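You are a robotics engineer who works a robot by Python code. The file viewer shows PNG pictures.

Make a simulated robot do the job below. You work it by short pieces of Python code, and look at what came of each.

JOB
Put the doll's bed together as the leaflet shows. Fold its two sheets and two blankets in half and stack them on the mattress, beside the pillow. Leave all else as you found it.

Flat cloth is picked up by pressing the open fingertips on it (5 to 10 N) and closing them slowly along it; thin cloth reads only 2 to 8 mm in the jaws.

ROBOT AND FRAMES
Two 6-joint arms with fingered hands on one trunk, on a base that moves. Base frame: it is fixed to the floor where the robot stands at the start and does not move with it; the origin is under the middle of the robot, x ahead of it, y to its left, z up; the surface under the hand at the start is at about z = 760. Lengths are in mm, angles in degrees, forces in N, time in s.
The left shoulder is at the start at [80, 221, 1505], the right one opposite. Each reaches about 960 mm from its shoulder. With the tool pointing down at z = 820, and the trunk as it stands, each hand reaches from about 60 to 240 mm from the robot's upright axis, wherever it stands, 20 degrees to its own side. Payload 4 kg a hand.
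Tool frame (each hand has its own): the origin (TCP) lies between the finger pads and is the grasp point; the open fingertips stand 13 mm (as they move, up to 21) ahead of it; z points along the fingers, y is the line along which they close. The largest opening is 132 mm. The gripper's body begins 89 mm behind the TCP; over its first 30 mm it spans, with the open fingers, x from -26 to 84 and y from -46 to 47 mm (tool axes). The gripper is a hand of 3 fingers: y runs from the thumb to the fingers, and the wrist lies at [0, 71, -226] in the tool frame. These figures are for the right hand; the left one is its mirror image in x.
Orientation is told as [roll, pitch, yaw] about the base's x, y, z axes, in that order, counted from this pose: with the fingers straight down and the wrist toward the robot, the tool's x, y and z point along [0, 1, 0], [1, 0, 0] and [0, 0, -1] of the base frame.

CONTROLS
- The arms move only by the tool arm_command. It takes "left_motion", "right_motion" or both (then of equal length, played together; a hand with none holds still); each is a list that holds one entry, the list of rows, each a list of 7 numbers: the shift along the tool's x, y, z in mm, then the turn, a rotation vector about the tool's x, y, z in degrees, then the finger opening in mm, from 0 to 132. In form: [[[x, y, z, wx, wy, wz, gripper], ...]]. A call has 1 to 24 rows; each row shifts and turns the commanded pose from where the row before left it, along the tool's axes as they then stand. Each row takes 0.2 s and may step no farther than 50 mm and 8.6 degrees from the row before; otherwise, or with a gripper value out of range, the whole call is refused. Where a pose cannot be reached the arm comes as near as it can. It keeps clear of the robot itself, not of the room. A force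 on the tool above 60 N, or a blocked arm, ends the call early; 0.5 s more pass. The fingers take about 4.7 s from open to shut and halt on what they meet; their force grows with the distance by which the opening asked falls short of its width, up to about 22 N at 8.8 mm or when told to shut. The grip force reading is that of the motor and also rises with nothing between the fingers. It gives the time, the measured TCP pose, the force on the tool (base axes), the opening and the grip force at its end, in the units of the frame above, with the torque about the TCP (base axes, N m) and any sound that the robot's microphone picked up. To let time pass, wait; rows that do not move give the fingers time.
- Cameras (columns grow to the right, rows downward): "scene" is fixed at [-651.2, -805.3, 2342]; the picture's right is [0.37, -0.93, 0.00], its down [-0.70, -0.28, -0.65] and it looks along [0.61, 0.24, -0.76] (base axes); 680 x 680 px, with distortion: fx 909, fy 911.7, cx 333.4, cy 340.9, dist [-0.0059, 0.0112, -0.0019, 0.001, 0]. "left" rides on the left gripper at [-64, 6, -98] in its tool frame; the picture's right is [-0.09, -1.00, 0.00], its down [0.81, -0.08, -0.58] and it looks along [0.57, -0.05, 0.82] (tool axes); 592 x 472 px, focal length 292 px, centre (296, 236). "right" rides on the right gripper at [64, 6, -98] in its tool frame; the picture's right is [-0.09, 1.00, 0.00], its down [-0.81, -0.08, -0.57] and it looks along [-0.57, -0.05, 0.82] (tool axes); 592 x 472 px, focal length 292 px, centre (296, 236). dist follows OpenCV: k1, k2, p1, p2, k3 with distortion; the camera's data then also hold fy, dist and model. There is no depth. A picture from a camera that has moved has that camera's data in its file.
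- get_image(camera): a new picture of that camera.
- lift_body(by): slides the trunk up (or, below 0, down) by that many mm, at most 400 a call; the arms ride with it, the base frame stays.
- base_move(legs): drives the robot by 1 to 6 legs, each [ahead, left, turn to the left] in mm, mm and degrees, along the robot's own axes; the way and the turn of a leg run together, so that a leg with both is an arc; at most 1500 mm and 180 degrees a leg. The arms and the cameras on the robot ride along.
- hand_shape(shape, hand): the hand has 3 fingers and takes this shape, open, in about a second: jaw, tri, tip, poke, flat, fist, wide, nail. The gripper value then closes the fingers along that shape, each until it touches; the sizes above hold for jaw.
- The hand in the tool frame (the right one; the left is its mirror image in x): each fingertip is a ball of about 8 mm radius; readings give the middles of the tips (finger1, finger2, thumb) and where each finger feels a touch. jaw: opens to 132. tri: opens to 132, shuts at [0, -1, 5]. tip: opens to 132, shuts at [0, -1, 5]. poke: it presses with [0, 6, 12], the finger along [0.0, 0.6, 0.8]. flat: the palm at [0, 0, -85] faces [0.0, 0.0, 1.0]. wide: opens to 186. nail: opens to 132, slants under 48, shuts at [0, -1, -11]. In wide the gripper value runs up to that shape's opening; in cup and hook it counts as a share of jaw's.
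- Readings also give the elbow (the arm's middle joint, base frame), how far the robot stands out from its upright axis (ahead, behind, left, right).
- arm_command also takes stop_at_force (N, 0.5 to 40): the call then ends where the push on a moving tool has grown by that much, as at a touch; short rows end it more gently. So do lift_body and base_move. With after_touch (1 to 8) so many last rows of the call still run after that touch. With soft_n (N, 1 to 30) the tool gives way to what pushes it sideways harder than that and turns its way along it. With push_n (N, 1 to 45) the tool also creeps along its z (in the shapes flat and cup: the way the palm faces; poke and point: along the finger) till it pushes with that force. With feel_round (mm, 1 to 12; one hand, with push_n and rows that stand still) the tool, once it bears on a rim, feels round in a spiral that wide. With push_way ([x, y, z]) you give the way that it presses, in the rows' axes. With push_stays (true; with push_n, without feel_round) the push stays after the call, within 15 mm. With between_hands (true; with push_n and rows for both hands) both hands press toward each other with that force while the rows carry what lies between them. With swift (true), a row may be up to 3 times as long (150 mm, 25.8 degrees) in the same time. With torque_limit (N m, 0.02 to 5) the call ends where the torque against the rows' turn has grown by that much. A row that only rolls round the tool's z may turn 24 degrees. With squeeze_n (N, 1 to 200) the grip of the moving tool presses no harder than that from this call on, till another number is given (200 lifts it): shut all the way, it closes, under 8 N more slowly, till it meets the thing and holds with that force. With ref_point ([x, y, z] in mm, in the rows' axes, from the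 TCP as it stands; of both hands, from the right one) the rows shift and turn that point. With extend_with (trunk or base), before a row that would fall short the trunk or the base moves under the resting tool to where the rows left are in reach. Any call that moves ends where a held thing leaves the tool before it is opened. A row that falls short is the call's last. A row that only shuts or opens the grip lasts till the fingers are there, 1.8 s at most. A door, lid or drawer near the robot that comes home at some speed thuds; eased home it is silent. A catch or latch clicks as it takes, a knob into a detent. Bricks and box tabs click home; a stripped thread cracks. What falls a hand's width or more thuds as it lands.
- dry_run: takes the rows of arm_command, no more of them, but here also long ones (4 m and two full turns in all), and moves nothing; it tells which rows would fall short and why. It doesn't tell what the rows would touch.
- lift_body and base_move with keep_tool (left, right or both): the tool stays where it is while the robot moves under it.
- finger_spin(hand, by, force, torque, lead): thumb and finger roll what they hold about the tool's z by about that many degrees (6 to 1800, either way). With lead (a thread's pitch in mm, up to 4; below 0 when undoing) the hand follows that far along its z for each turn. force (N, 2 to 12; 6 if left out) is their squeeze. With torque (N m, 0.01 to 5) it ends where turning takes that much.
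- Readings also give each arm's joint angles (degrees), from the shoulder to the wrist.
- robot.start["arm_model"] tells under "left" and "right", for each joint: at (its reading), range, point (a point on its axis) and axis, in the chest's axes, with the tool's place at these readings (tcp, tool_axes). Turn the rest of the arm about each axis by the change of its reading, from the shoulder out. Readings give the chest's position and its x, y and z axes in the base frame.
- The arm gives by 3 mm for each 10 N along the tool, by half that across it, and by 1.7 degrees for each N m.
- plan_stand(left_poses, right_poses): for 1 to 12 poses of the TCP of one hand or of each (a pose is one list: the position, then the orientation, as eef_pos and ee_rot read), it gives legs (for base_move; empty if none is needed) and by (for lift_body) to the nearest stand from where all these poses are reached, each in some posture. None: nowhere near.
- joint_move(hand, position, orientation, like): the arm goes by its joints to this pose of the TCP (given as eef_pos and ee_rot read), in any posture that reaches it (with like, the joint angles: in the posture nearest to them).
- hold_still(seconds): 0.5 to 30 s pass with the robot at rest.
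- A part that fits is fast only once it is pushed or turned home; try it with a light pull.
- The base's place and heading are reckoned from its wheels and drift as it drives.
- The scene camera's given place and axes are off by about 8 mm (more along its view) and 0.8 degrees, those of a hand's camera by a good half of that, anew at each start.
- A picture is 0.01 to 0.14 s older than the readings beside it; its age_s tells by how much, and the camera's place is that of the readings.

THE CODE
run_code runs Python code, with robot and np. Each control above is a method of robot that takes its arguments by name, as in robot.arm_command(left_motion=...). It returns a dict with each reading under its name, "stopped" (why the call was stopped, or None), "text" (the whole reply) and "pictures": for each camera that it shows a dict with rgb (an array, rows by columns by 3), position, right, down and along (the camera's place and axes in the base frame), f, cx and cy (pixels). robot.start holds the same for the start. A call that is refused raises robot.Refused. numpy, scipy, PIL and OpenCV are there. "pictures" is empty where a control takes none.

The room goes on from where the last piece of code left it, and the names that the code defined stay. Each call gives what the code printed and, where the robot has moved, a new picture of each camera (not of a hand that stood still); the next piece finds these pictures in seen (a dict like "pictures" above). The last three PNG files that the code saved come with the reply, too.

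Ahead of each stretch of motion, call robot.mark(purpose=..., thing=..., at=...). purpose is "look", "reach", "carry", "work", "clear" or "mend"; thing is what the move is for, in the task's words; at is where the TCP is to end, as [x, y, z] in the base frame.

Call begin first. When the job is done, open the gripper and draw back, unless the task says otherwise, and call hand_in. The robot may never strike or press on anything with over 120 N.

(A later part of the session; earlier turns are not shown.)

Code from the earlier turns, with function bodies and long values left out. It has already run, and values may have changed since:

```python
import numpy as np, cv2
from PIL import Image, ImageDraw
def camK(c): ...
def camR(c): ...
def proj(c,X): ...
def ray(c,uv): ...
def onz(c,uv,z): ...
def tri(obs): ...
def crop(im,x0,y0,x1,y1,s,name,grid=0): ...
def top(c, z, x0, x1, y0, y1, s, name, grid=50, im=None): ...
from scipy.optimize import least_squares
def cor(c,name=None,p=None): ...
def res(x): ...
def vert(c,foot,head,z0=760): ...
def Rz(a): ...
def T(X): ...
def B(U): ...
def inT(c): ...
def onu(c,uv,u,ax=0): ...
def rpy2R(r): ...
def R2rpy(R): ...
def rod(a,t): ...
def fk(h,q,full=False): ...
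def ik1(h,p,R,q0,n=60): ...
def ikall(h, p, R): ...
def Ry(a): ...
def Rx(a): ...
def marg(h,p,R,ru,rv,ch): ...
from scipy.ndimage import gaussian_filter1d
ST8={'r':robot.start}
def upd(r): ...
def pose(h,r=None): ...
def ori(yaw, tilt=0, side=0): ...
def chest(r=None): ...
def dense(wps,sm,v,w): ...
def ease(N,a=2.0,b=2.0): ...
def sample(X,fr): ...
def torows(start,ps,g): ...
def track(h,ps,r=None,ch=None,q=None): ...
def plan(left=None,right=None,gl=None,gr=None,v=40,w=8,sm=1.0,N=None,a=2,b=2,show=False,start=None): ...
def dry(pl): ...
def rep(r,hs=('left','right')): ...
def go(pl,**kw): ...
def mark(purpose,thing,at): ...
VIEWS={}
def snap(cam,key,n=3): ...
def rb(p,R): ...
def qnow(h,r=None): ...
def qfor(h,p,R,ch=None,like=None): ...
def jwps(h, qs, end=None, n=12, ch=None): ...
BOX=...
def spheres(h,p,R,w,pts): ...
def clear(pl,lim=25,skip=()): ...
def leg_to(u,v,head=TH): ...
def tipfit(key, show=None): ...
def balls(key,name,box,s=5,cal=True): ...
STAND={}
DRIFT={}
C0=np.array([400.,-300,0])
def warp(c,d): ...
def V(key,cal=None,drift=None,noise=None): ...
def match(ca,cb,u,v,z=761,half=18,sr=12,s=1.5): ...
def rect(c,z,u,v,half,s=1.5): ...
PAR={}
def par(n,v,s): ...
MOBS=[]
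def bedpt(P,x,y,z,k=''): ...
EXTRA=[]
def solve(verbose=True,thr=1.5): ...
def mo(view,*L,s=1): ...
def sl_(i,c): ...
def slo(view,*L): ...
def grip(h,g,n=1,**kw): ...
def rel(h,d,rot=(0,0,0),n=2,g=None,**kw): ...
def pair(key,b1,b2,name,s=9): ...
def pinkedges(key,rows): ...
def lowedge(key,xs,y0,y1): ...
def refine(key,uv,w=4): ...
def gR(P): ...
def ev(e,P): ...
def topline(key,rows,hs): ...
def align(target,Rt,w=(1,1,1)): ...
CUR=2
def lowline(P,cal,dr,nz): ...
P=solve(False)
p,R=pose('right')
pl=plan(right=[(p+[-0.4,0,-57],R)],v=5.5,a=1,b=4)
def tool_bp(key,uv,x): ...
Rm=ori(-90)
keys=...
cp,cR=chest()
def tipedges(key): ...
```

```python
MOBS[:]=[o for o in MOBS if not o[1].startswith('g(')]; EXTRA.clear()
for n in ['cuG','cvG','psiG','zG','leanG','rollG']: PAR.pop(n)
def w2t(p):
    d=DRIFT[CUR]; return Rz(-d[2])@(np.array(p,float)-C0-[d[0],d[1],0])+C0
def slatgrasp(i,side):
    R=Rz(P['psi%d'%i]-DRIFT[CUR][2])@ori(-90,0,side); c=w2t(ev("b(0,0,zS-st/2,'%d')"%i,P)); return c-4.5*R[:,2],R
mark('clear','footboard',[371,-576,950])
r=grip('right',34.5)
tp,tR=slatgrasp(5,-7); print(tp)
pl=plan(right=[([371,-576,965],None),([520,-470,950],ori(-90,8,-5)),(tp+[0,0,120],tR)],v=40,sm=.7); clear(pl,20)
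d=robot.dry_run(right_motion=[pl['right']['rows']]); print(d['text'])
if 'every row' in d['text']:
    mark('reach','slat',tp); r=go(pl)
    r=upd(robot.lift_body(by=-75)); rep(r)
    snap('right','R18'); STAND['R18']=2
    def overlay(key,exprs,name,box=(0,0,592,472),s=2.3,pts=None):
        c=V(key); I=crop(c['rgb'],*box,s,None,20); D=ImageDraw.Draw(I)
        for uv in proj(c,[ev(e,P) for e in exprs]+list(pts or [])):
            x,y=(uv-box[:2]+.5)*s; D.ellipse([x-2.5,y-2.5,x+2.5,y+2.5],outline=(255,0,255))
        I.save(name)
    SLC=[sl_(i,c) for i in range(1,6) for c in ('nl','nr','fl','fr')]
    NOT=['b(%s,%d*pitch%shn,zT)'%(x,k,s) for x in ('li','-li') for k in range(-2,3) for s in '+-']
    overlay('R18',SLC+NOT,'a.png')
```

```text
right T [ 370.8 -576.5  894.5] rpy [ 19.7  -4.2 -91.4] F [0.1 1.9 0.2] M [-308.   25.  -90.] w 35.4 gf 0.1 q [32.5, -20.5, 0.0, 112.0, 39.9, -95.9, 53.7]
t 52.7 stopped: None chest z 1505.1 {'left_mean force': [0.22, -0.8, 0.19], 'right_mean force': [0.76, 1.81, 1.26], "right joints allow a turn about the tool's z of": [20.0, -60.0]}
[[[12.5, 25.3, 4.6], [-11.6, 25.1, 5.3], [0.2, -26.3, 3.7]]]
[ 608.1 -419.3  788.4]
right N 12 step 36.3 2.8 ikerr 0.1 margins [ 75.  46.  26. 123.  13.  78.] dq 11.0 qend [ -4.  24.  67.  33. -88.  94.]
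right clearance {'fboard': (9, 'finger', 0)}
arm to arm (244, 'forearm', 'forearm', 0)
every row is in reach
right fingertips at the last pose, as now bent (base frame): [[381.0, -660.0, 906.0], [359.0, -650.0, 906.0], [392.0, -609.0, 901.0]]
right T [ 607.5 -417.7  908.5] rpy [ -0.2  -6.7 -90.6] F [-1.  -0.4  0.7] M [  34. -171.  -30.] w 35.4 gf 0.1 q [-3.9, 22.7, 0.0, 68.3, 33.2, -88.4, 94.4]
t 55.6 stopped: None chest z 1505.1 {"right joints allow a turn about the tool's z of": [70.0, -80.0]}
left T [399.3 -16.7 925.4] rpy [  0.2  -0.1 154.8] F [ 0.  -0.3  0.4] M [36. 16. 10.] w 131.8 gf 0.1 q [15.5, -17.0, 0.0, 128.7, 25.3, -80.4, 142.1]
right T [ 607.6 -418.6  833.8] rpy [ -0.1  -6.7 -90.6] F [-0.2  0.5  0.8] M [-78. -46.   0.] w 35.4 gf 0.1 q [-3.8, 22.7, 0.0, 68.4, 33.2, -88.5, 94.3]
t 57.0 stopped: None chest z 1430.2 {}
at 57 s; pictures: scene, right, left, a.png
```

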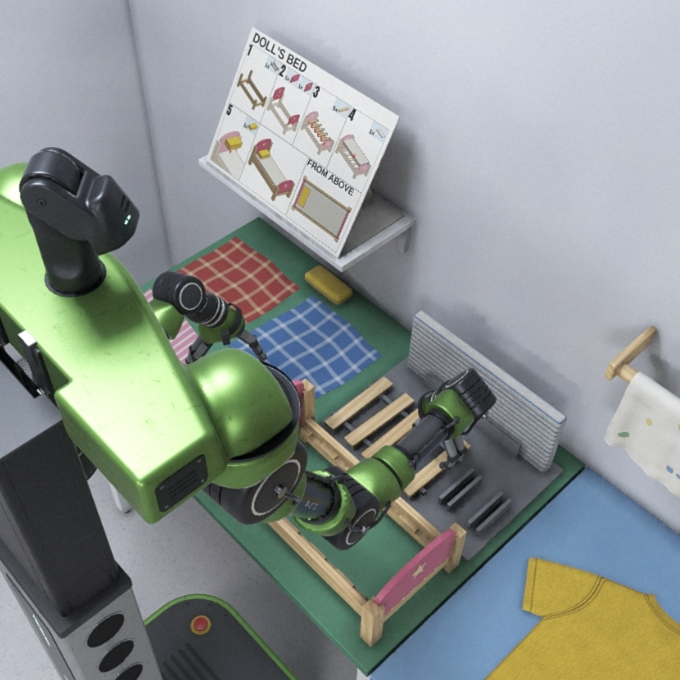

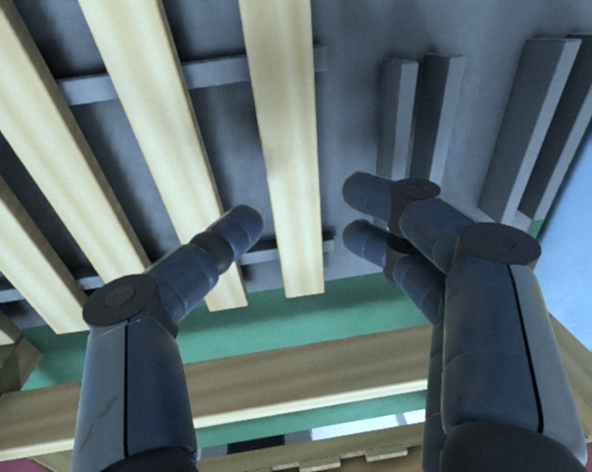

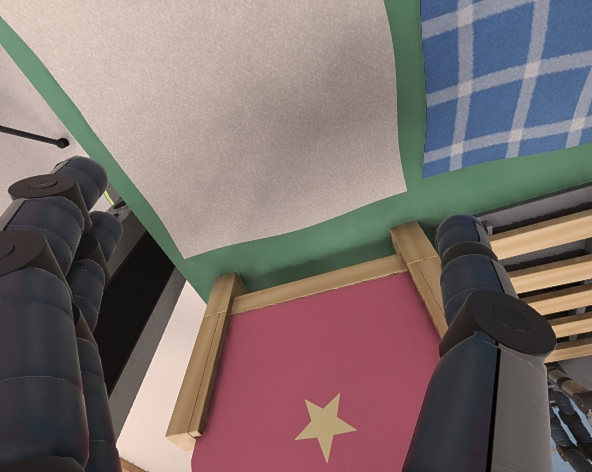

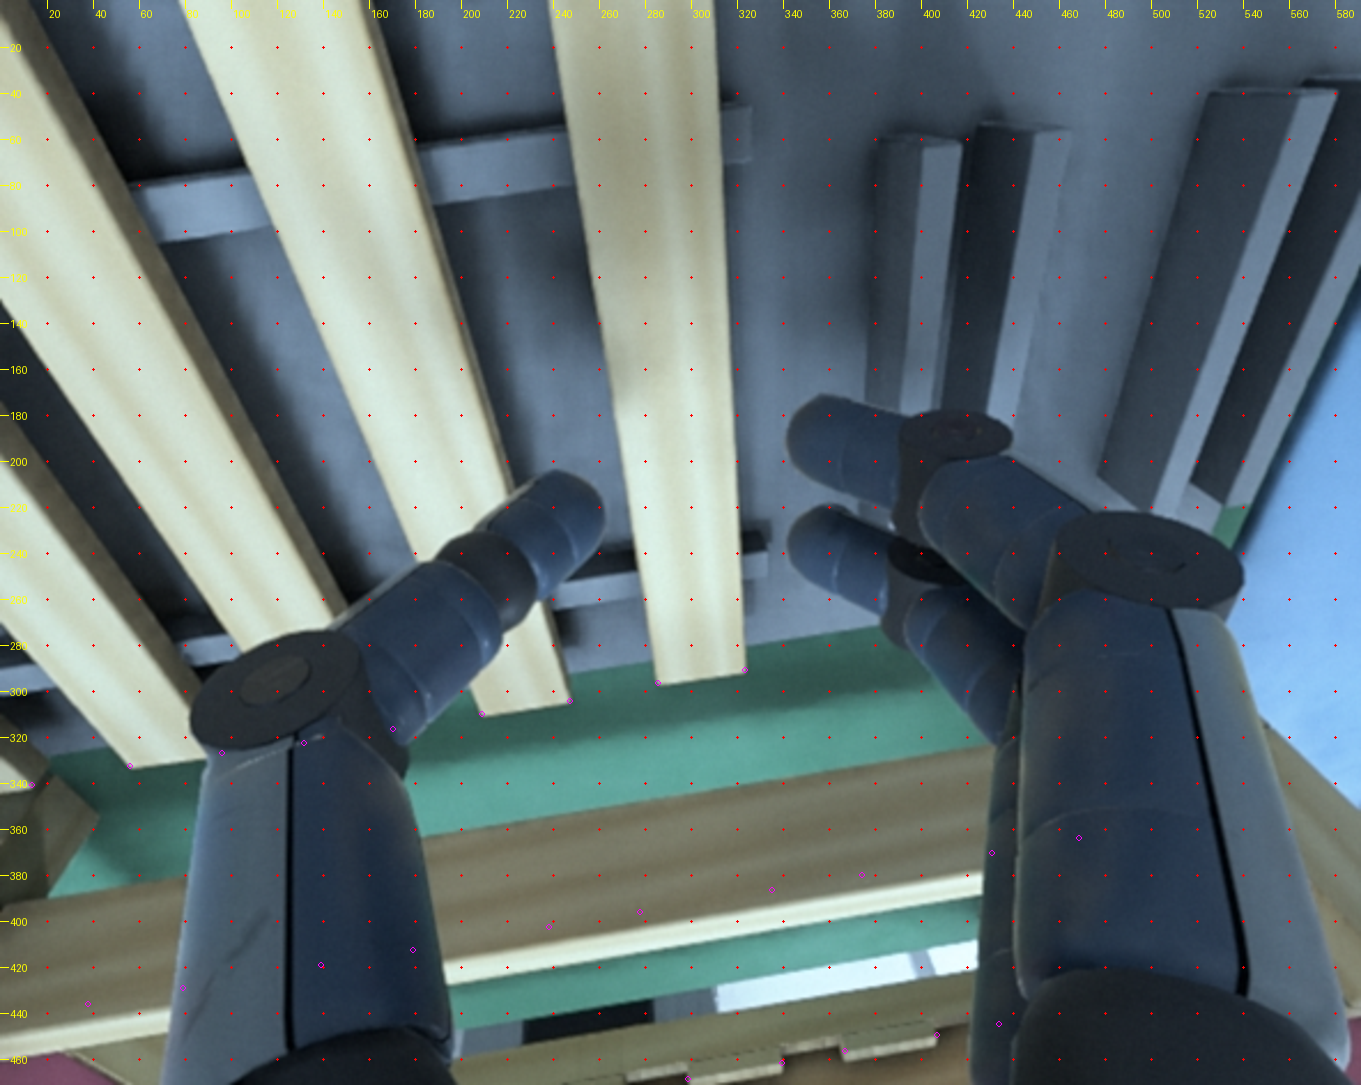

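```python
mark('reach','slat',tp)
pl=plan(right=[(tp,tR)],N=4,a=1,b=2); r=go(pl)
r=grip('right',0); snap('right','R19'); STAND['R19']=2; GP=pose('right')
overlay('R19',SLC+NOT,'a.png')
```

```text
right N 4 step 18.2 0.1 ikerr 0.3 margins [103.  89.  55. 131.  28.  79.] dq 4.0 qend [ -4.  25.  57.  33. -81.  90.]
right T [ 607.8 -419.3  787.9] rpy [ -0.2  -7.4 -90.6] F [-0.2  0.6  0.9] M [-108.  -27.  -20.] w 35.4 gf 0.1 q [-4.0, 24.3, 0.0, 58.2, 32.9, -81.2, 89.9]
t 58.3 stopped: None chest z 1430.4 {"right joints allow a turn about the tool's z of": [70.0, -60.0]}
right T [ 607.9 -419.4  787.8] rpy [ -0.1  -7.4 -90.6] F [0.1 0.5 1.1] M [-80.   8. -10.] w 26.5 gf 22.1 q [-4.0, 24.3, 0.0, 58.2, 32.9, -81.2, 89.9]
t 59.5 stopped: None chest z 1430.4 {'left_mean force': [-0.01, -0.39, 0.25], 'right_mean force': [-0.05, 0.2, 0.98], 'right_touch': [[10.5, 14.3, 4.1], [-11.5, 14.7, 3.8], [-0.1, -13.9, 3.3]], "right joints allow a turn about the tool's z of": [70.0, -60.0]}
[[[12.1, 20.3, 4.4], [-12.0, 19.8, 4.8], [0.5, -18.6, 3.2]]]
at 60 s; pictures: scene, right, a.png
```

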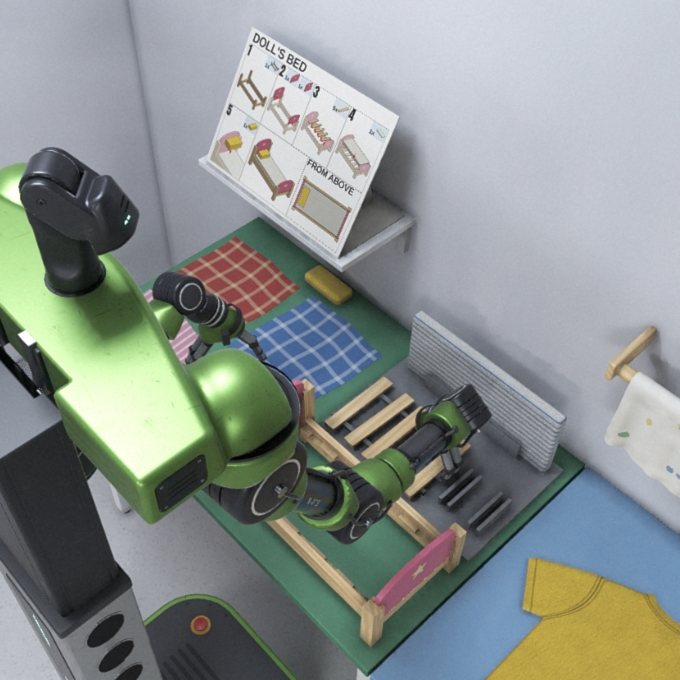

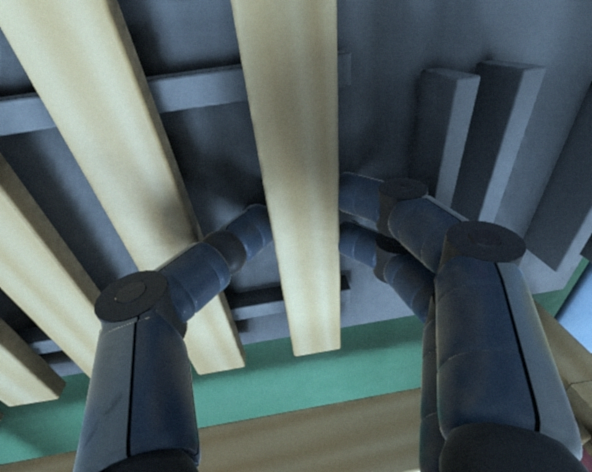

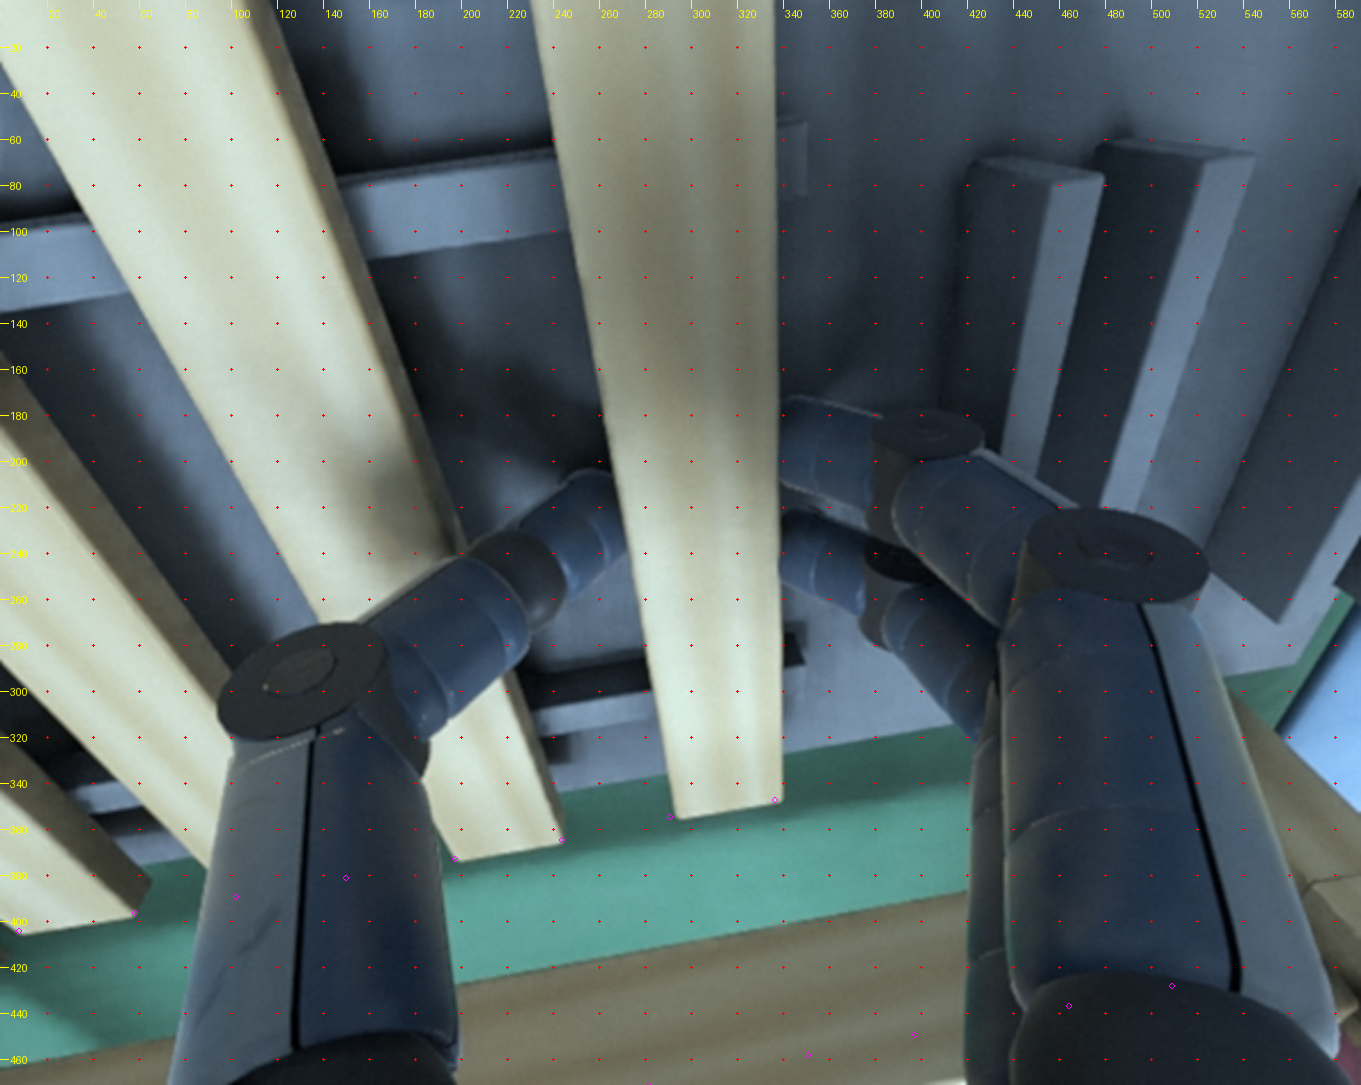

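```python
def slatplace(k,side,h):
    R=Rz(P['psi']-DRIFT[CUR][2])@ori(-90,0,side); c=w2t(ev("b(0,%d*pitch,zN+st/2+%f)"%(k,h),P)); return c-4.5*R[:,2],R
tp,tR=slatplace(-2,-14,26); print(tp)
pl=plan(right=[(GP[0]+[0,0,78],None),(tp+[30,12,18],tR),(tp,tR)],v=38,sm=.6); clear(pl,20)
print(np.array([p for p,R in pl['right']['ps']]))
d=robot.dry_run(right_motion=[pl['right']['rows']]); print(d['text'])
if 'every row' in d['text']:
    mark('carry','slat',tp-[0,0,25]); r=go(pl); snap('right','R20'); STAND['R20']=2
    overlay('R20',NOT,'a.png',(200,230,440,420),6)
```

```text
[ 372.4 -519.4  852. ]
right N 11 step 37.6 1.1 ikerr 0.1 margins [100.  52.  32. 131.  10.  74.] dq 8.0 qend [   7.  -14.  115.   27. -104.   88.]
right clearance {'railF': (19, 'finger', 6), 'fboard': (18, 'finger', 10)}
arm to arm (287, 'forearm', 'forearm', 10)
[[ 607.9 -419.4  797.2]
 [ 607.6 -419.5  825.1]
 [ 600.7 -422.4  855.4]
 [ 575.3 -433.3  865.8]
 [ 541.3 -447.9  867.1]
 [ 506.7 -462.7  867.8]
 [ 472.1 -477.5  868.5]
 [ 437.6 -492.3  869. ]
 [ 403.9 -506.5  865.5]
 [ 380.1 -516.3  856. ]
 [ 372.4 -519.4  852. ]]
every row is in reach
right fingertips at the last pose, as now bent (base frame): [[127.0, -650.0, 851.0], [105.0, -640.0, 851.0], [132.0, -610.0, 844.0]]
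right T [ 371.5 -518.5  851.5] rpy [  0.  -13.5 -90. ] F [-0.2  0.8  0.2] M [-113.  -40.    0.] w 26.3 gf 21.4 q [7.5, -14.0, 0.0, 115.4, 27.1, -103.4, 88.5]
t 62.3 stopped: None chest z 1430.4 {'right_touch': [[11.4, 14.8, 3.4], [-12.5, 15.1, 3.6], [-0.7, -14.4, 3.9]], "right joints allow a turn about the tool's z of": [80.0, -20.0]}
at 62 s; pictures: scene, right, a.png
```

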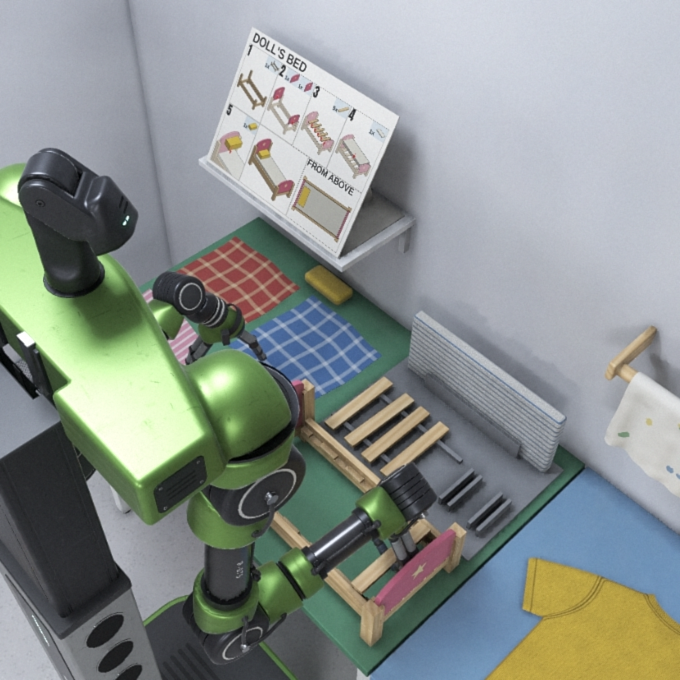

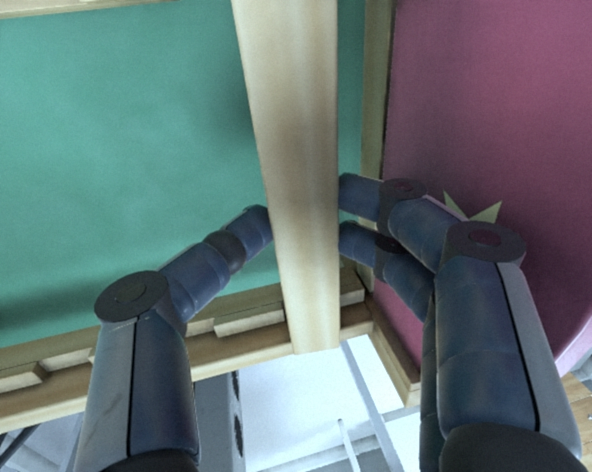

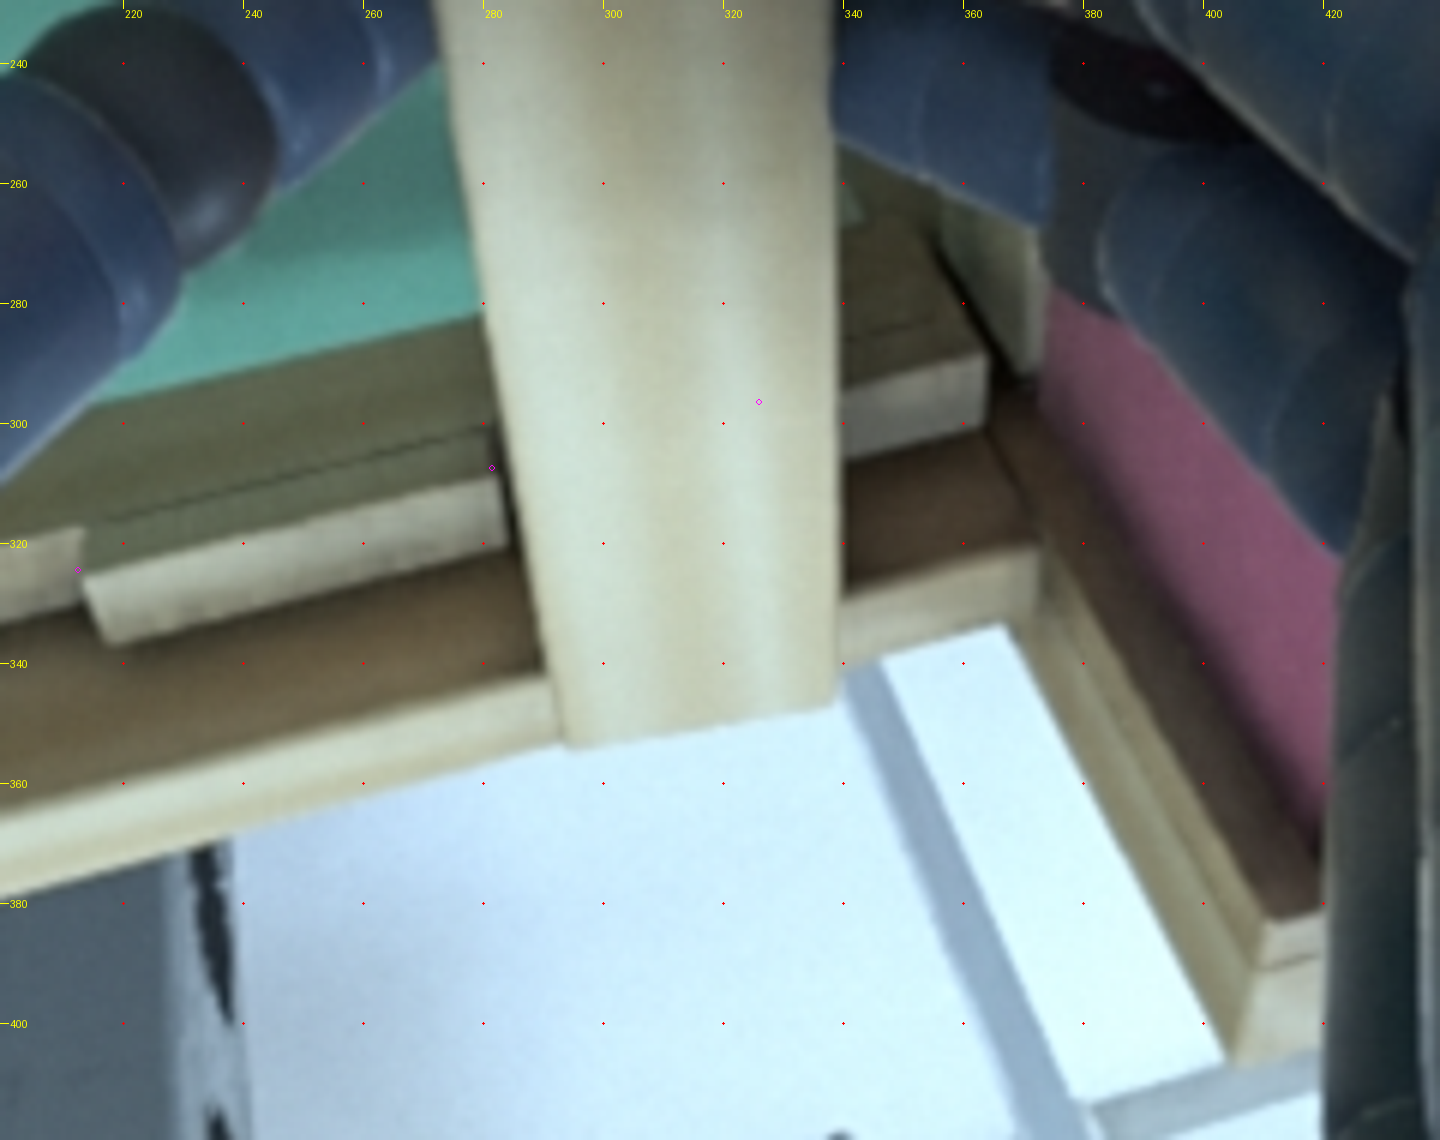

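```python
lib9=r'''
from scipy.ndimage import map_coordinates
def fingermask(c):
    # the own fingers, drawn generously
    p,R=c['pose']; cc=cor(dict(VIEWS[c['key']])); m=np.zeros(c['rgb'].shape[:2],np.uint8)
    for t in c['tips']:
        sg=np.sign(t[1]); w=abs(t[1]); J=[np.array(t),np.array([t[0],sg*(w+13*(1-w/100)),-16]),np.array([t[0],sg*(36+w*.46),-47]),np.array([t[0],sg*33,-85])]
        for a,b_,r0,r1 in ((J[0],J[1],9,11),(J[1],J[2],11,14),(J[2],J[3],14,15)):
            for s in np.linspace(0,1,12):
                X=p+R@(a+(b_-a)*s); uv=proj(cc,X)[0]; dep=(X-cc['position'])@cc['along']
                if dep>10: cv2.circle(m,(int(uv[0]),int(uv[1])),int((r0+(r1-r0)*s)*cc['f']/dep*1.05),1,-1)
    return m
def edgepts(c,A,B_,n,sr,mask=None,pol=0):
    t=np.linspace(.08,.92,n); X=A+np.outer(t,B_-A); uv=proj(c,X); d=proj(c,X+1e-3*(B_-A))-uv; d/=np.linalg.norm(d,axis=1,keepdims=True)+1e-12; nr=np.c_[-d[:,1],d[:,0]]
    H,W=c['rgb'].shape[:2]; s=np.arange(-sr-1,sr+1.01,.25); out=[]
    for ti,u,ni,di in zip(t,uv,nr,d):
        if not(sr+2<u[0]<W-sr-3 and sr+2<u[1]<H-sr-3) or (mask is not None and mask[int(u[1]),int(u[0])]): continue
        pr=np.mean([[map_coordinates(c['rgb'][...,k],(u+o*di+np.outer(s,ni))[:,::-1].T,order=1) for k in range(3)] for o in (-1,0,1)],0)
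        g=np.linalg.norm(gaussian_filter1d(pr,3,axis=1,order=1,mode='nearest'),axis=0)*4; g[:4]=0; g[-4:]=0; i=g.argmax()
        if g[i]>8 and 4<i<len(s)-5: out.append((ti,u+s[i]*ni))
    return out
def edgefit(c,segs,x0,sig,sr=(6,3),mask=None,draw=None):
    x=np.array(x0,float)
    for r_ in sr:
        E=[edgepts(c,A,B_,n,r_,mask) for A,B_,n in segs(x)]
        def res(y):
            o=[(y-x0)/np.array(sig)]
            for (A,B_,n),e in zip(segs(y),E):
                if not e: continue
                t=np.array([k[0] for k in e]); X=A+np.outer(t,B_-A); uv=proj(c,X); d=proj(c,X+1e-3*(B_-A))-uv; d/=np.linalg.norm(d,axis=1,keepdims=True)
                df=np.array([k[1] for k in e])-uv; o.append((df[:,1]*d[:,0]-df[:,0]*d[:,1])/.7)
            return np.concatenate(o)
        so=least_squares(res,x,loss='soft_l1'); x=so.x
    if draw is not None:
        draw['segs']+=[(A,B_) for A,B_,n in segs(x)]; draw['pts']+=[k[1] for e in E for k in e]
    return x,np.sqrt(np.mean(so.fun[len(x):]**2))*.7,[len(e) for e in E]
def drawfit(c,dr,name,box=(0,0,592,472),s=2.3):
    I=crop(c['rgb'],*box,s,None); D=ImageDraw.Draw(I)
    for A,B_ in dr['segs']:
        uv=proj(c,A+np.outer(np.linspace(0,1,20),B_-A)); uv=uv[uv[:,0]>-5e3]
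        if len(uv)>1: D.line([tuple(q) for q in (uv-box[:2]+.5)*s],fill=(255,0,255))
    for u in dr['pts']:
        x,y=(u-box[:2]+.5)*s; D.ellipse([x-2,y-2,x+2,y+2],outline=(255,255,0))
    I.save(name)
def slatsegs(x):
    R=Rz(x[3])@Ry(x[4])@Rx(x[5]); f=lambda a,b_:x[:3]+R@np.array([a*P['sl'],b_*P['sw'],P['st']/2])
    return [(f(-1.1,1),f(1,1),30),(f(-1.1,-1),f(1,-1),30),(f(-1,1),f(-1,-1),10)]
def notchsegs(x):
    Q=dict(P); Q['cu']+=x[0]; Q['cv']+=x[1]; Q['z0']+=x[2]; Q['psi']+=x[3]; b=lambda *a:bedpt(Q,*a); o=[]; li,ri,ro,zT,zR,hn,pt=[P[k] for k in ('li','ri','ro','zT','zR','hn','pitch')]
    for k in range(-3,3):
        y0=max(k*pt+hn,-189); y1=min((k+1)*pt-hn,189)
        o+=[(b(-li,y0,zT),b(-li,y1,zT),8),(b(-ri,y0,zT),b(-ri,y1,zT),8),(b(-li,y0,zT),b(-ri,y0,zT),6),(b(-li,y1,zT),b(-ri,y1,zT),6)]
    o+=[(b(-ri,-189,zR),b(-ri,189,zR),50),(b(-ro,-189,zR),b(-ro,189,zR),50)]
    return o
def heldslat(key,x0,name='a.png',box=(0,0,592,472),s=2.3):
    c=V(key); c['key']=key; m=fingermask(c); dr={'segs':[],'pts':[]}
    x,e,n=edgefit(c,slatsegs,x0,[2,2,1.5,1.5,1.5,3],(8,3),m,dr)
    R=Rz(x[3])@Ry(x[4])@Rx(x[5]); poly=proj(c,[x[:3]+R@np.array([a*P['sl'],b_*P['sw'],P['st']/2]) for a,b_ in ((-1.05,1.2),(.9,1.2),(.9,-1.2),(-1.05,-1.2))])
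    cv2.fillConvexPoly(m,poly.astype(np.int32),1)
    y,e2,n2=edgefit(c,notchsegs,np.zeros(4),[1.5,1.5,1,.2],(3.5,2.5),m,dr)
    drawfit(c,dr,name,box,s); print('slat',x.round(2).tolist(),'rms %.2f'%e,n,'| bed shift',y.round(2).tolist(),'rms %.2f'%e2,sum(n2))
    return x,y
'''
open('lib9.py','w').write(lib9); exec(lib9)
def t2w(p):
    d=DRIFT[CUR]; return Rz(d[2])@(np.array(p,float)-C0)+C0+[d[0],d[1],0]
def guess(roll):
    p,R=pose('right'); return np.r_[t2w(p+4.5*R[:,2]),R2rpy(R)[2]+90,0,roll]
x,y=heldslat('R20',guess(-7)); print(guess(-7), ev('b(0,-2*pitch,zN+st/2)',P))
```

```text
slat [372.37, -519.73, 849.67, 0.24, -1.01, -6.35] rms 0.55 [26, 22, 10] | bed shift [-0.34, -0.01, 0.97, 0.12] rms 1.03 64
[ 372.1 -519.2  847.1   -0.     0.    -7. ] [ 373.  -520.1  821.6]
at 62 s; pictures: a.png
```

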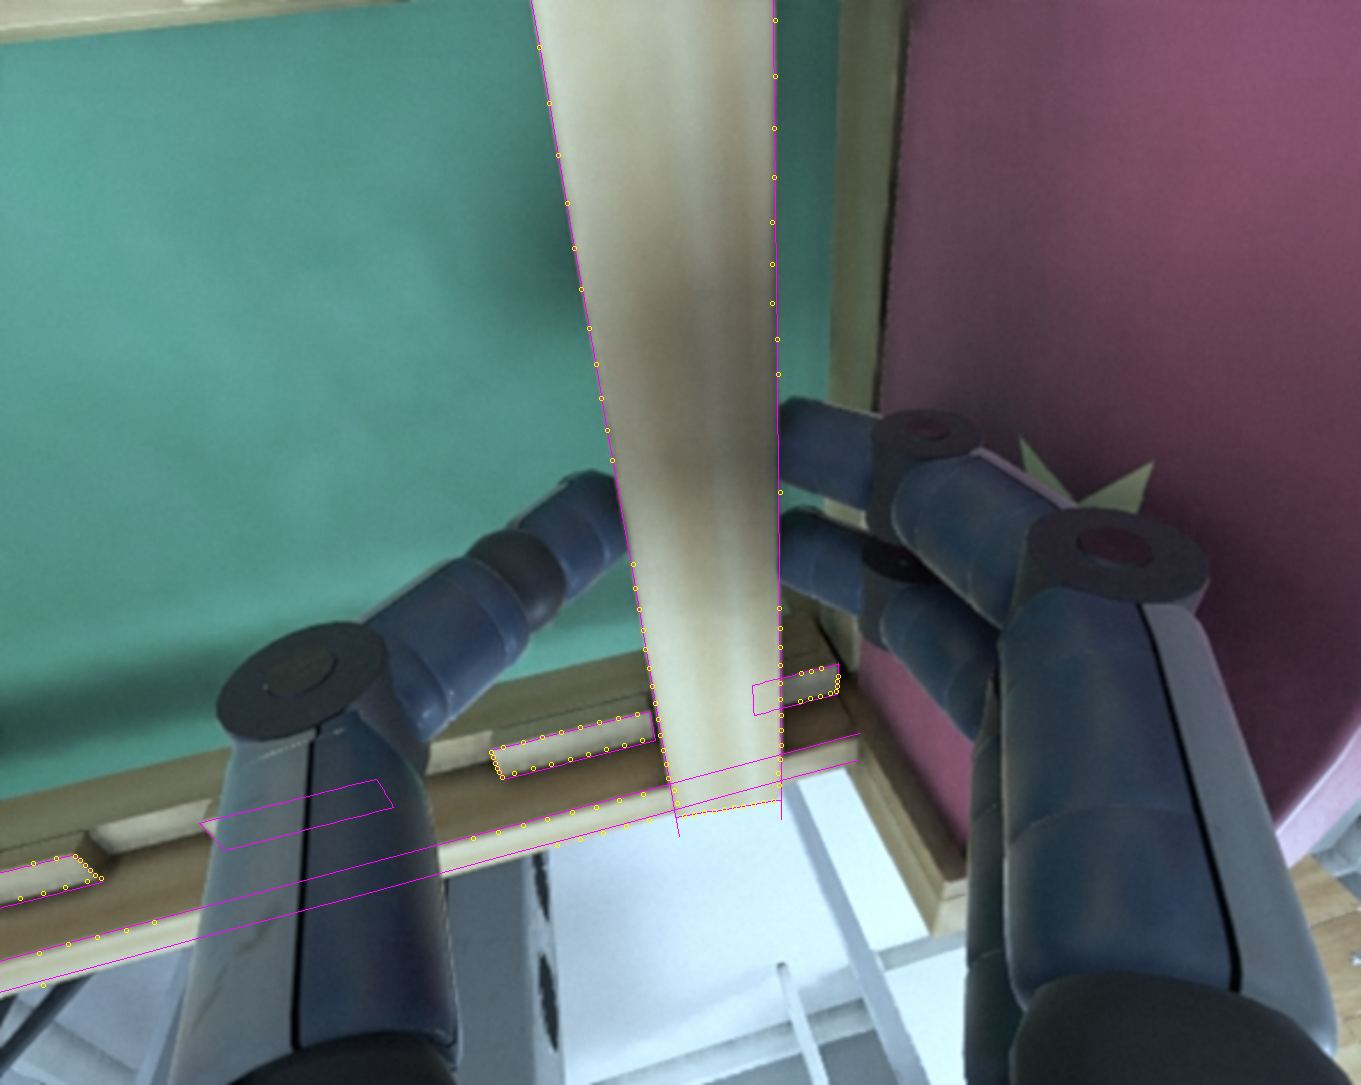

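```python
p,R=pose('right'); mark('carry','slat',p-[0,0,26])
pl=plan(right=[(p+[0.2,-0.2,-30],R)],N=8,a=0,b=5); r=go(pl,stop_at_force=4)
snap('right','R21'); STAND['R21']=2
x,y=heldslat('R21',guess(-7),'a.png',(200,230,440,420),6); print(guess(-7))
```

```text
right N 8 step 5.5 0.0 ikerr 0.1 margins [100.  52.  33. 137.  12.  84.] dq 1.0 qend [  7. -14. 110.  27. -99.  86.]
right T [ 371.3 -519.2  824.5] rpy [  0.2 -13.9 -90. ] F [-0.3  0.4  0.7] M [-83. -59. -10.] w 17.4 gf 21.7 q [7.3, -14.4, 0.0, 111.3, 26.3, -99.1, 86.3]
t 64.5 stopped: stopped in row 8 (right hand): the force on the tool changed by as much as was asked; the commanded pose now lies on the row's line, as far along as the tool got chest z 1430.3 {"right joints allow a turn about the tool's z of": [80.0, -20.0], 'stopped in row 8 (right hand)': "the force on the tool changed by as much as was asked; the commanded pose now lies on the row's line, as far along as the tool got"}
slat [375.11, -513.48, 824.19, 3.51, 1.24, -1.97] rms 1.42 [8, 7, 2] | bed shift [2.35, -2.32, 2.99, 0.13] rms 0.97 49
[ 371.9 -519.9  820.1   -0.     0.    -7. ]
at 65 s; pictures: scene, right, a.png
```

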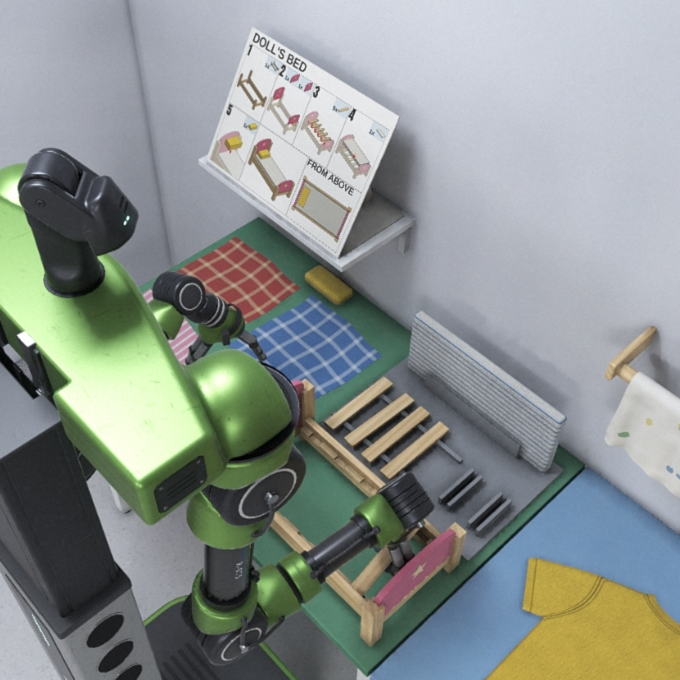

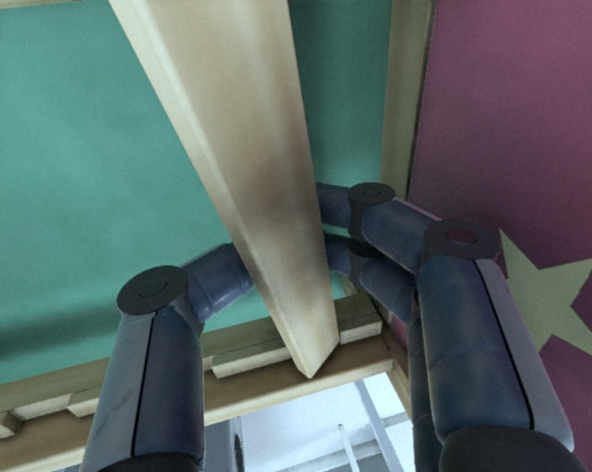

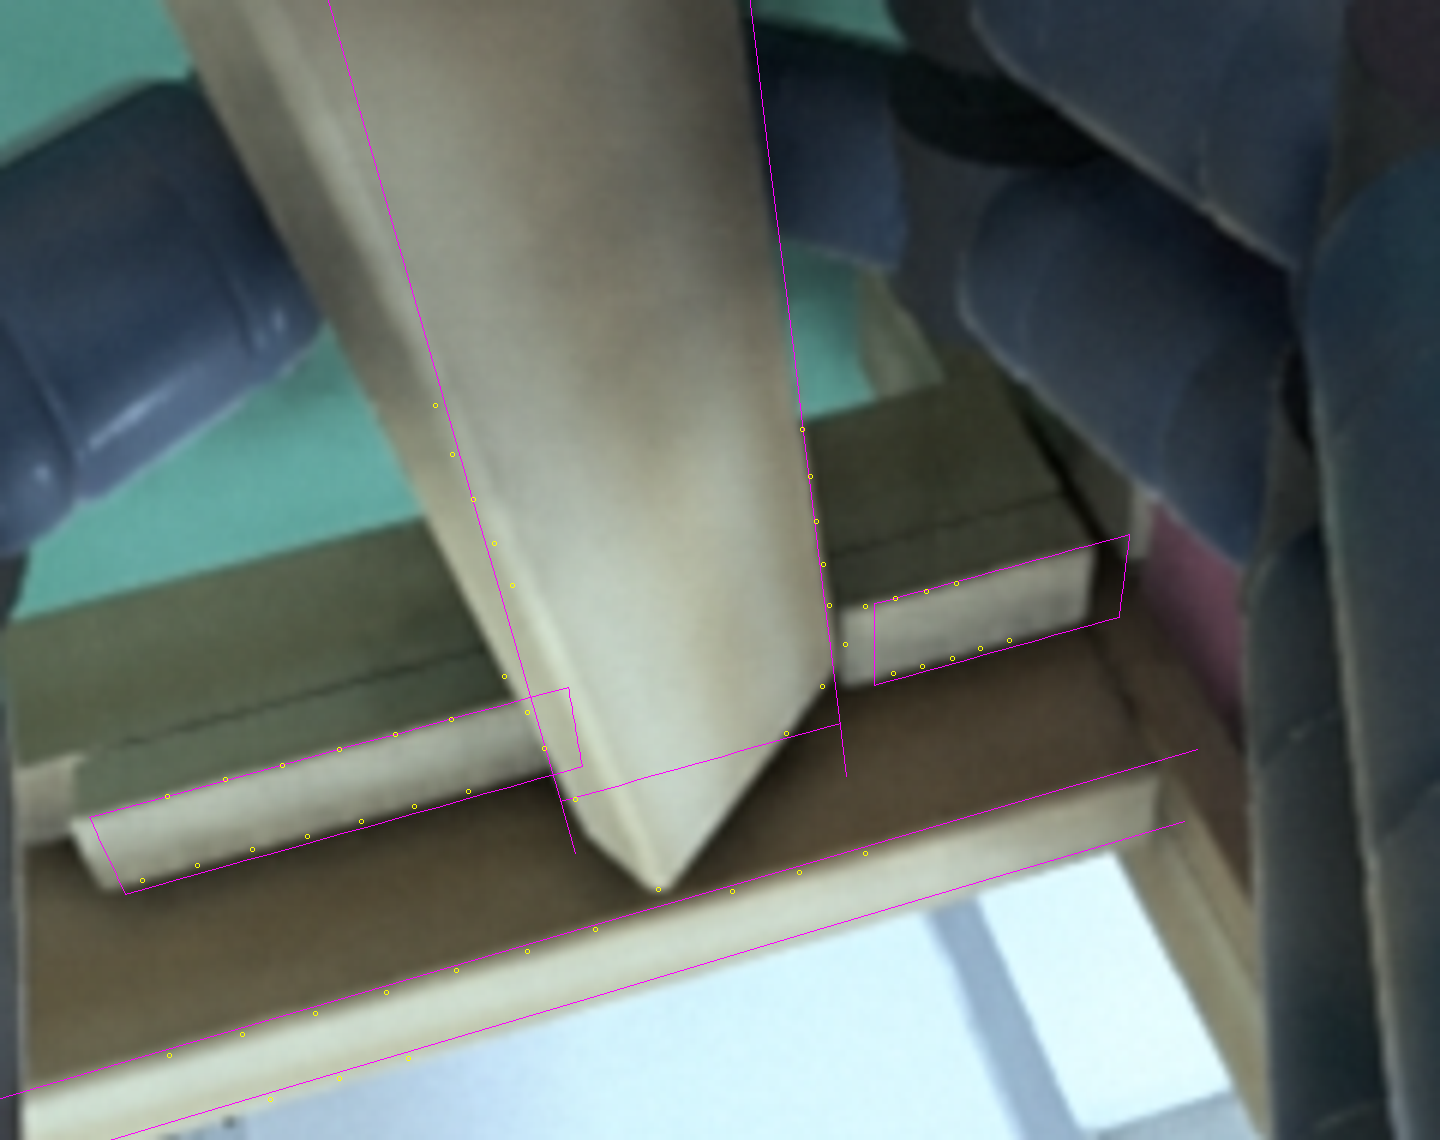

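```python
print(ST8['r']['right_fingertips'], ST8['r'].get('right_touch'))
r=upd(robot.hold_still(seconds=0.5)); rep(r,['right']); print(r['right_fingertips'])
snap('right','R22'); STAND['R22']=2
c=V('R22'); c['key']='R22'
def sp(x,a,b_,t): return x[:3]+Rz(x[3])@Ry(x[4])@Rx(x[5])@np.array([a*P['sl'],b_*14,t*P['st']/2])
crop(c['rgb'],80,0,440,420,3.2,'a.png',20); snap('scene','S22',6); crop(VIEWS['S22']['rgb'],335,500,465,640,8,'b.png',10)
```

```text
[[11.6, 5.2, -0.3], [-12.5, 5.3, -1.0], [-0.3, -3.8, -3.8]] None
right T [ 371.3 -519.1  824.7] rpy [  0.3 -13.9 -90.1] F [-0.2  0.4  0.9] M [-60. -38. -20.] w 4.7 gf 0.0 q [7.3, -14.5, 0.0, 111.3, 26.3, -99.1, 86.3]
t 65.0 stopped: None chest z 1430.4 {'left_mean force': [0.18, -0.49, 0.02], 'right_mean force': [-0.05, 0.63, 0.79]}
[[12.6, 7.8, 4.8], [-11.6, 8.5, 3.3], [0.7, -9.8, 2.8]]
at 65 s; pictures: scene, right, a.png, b.png
```

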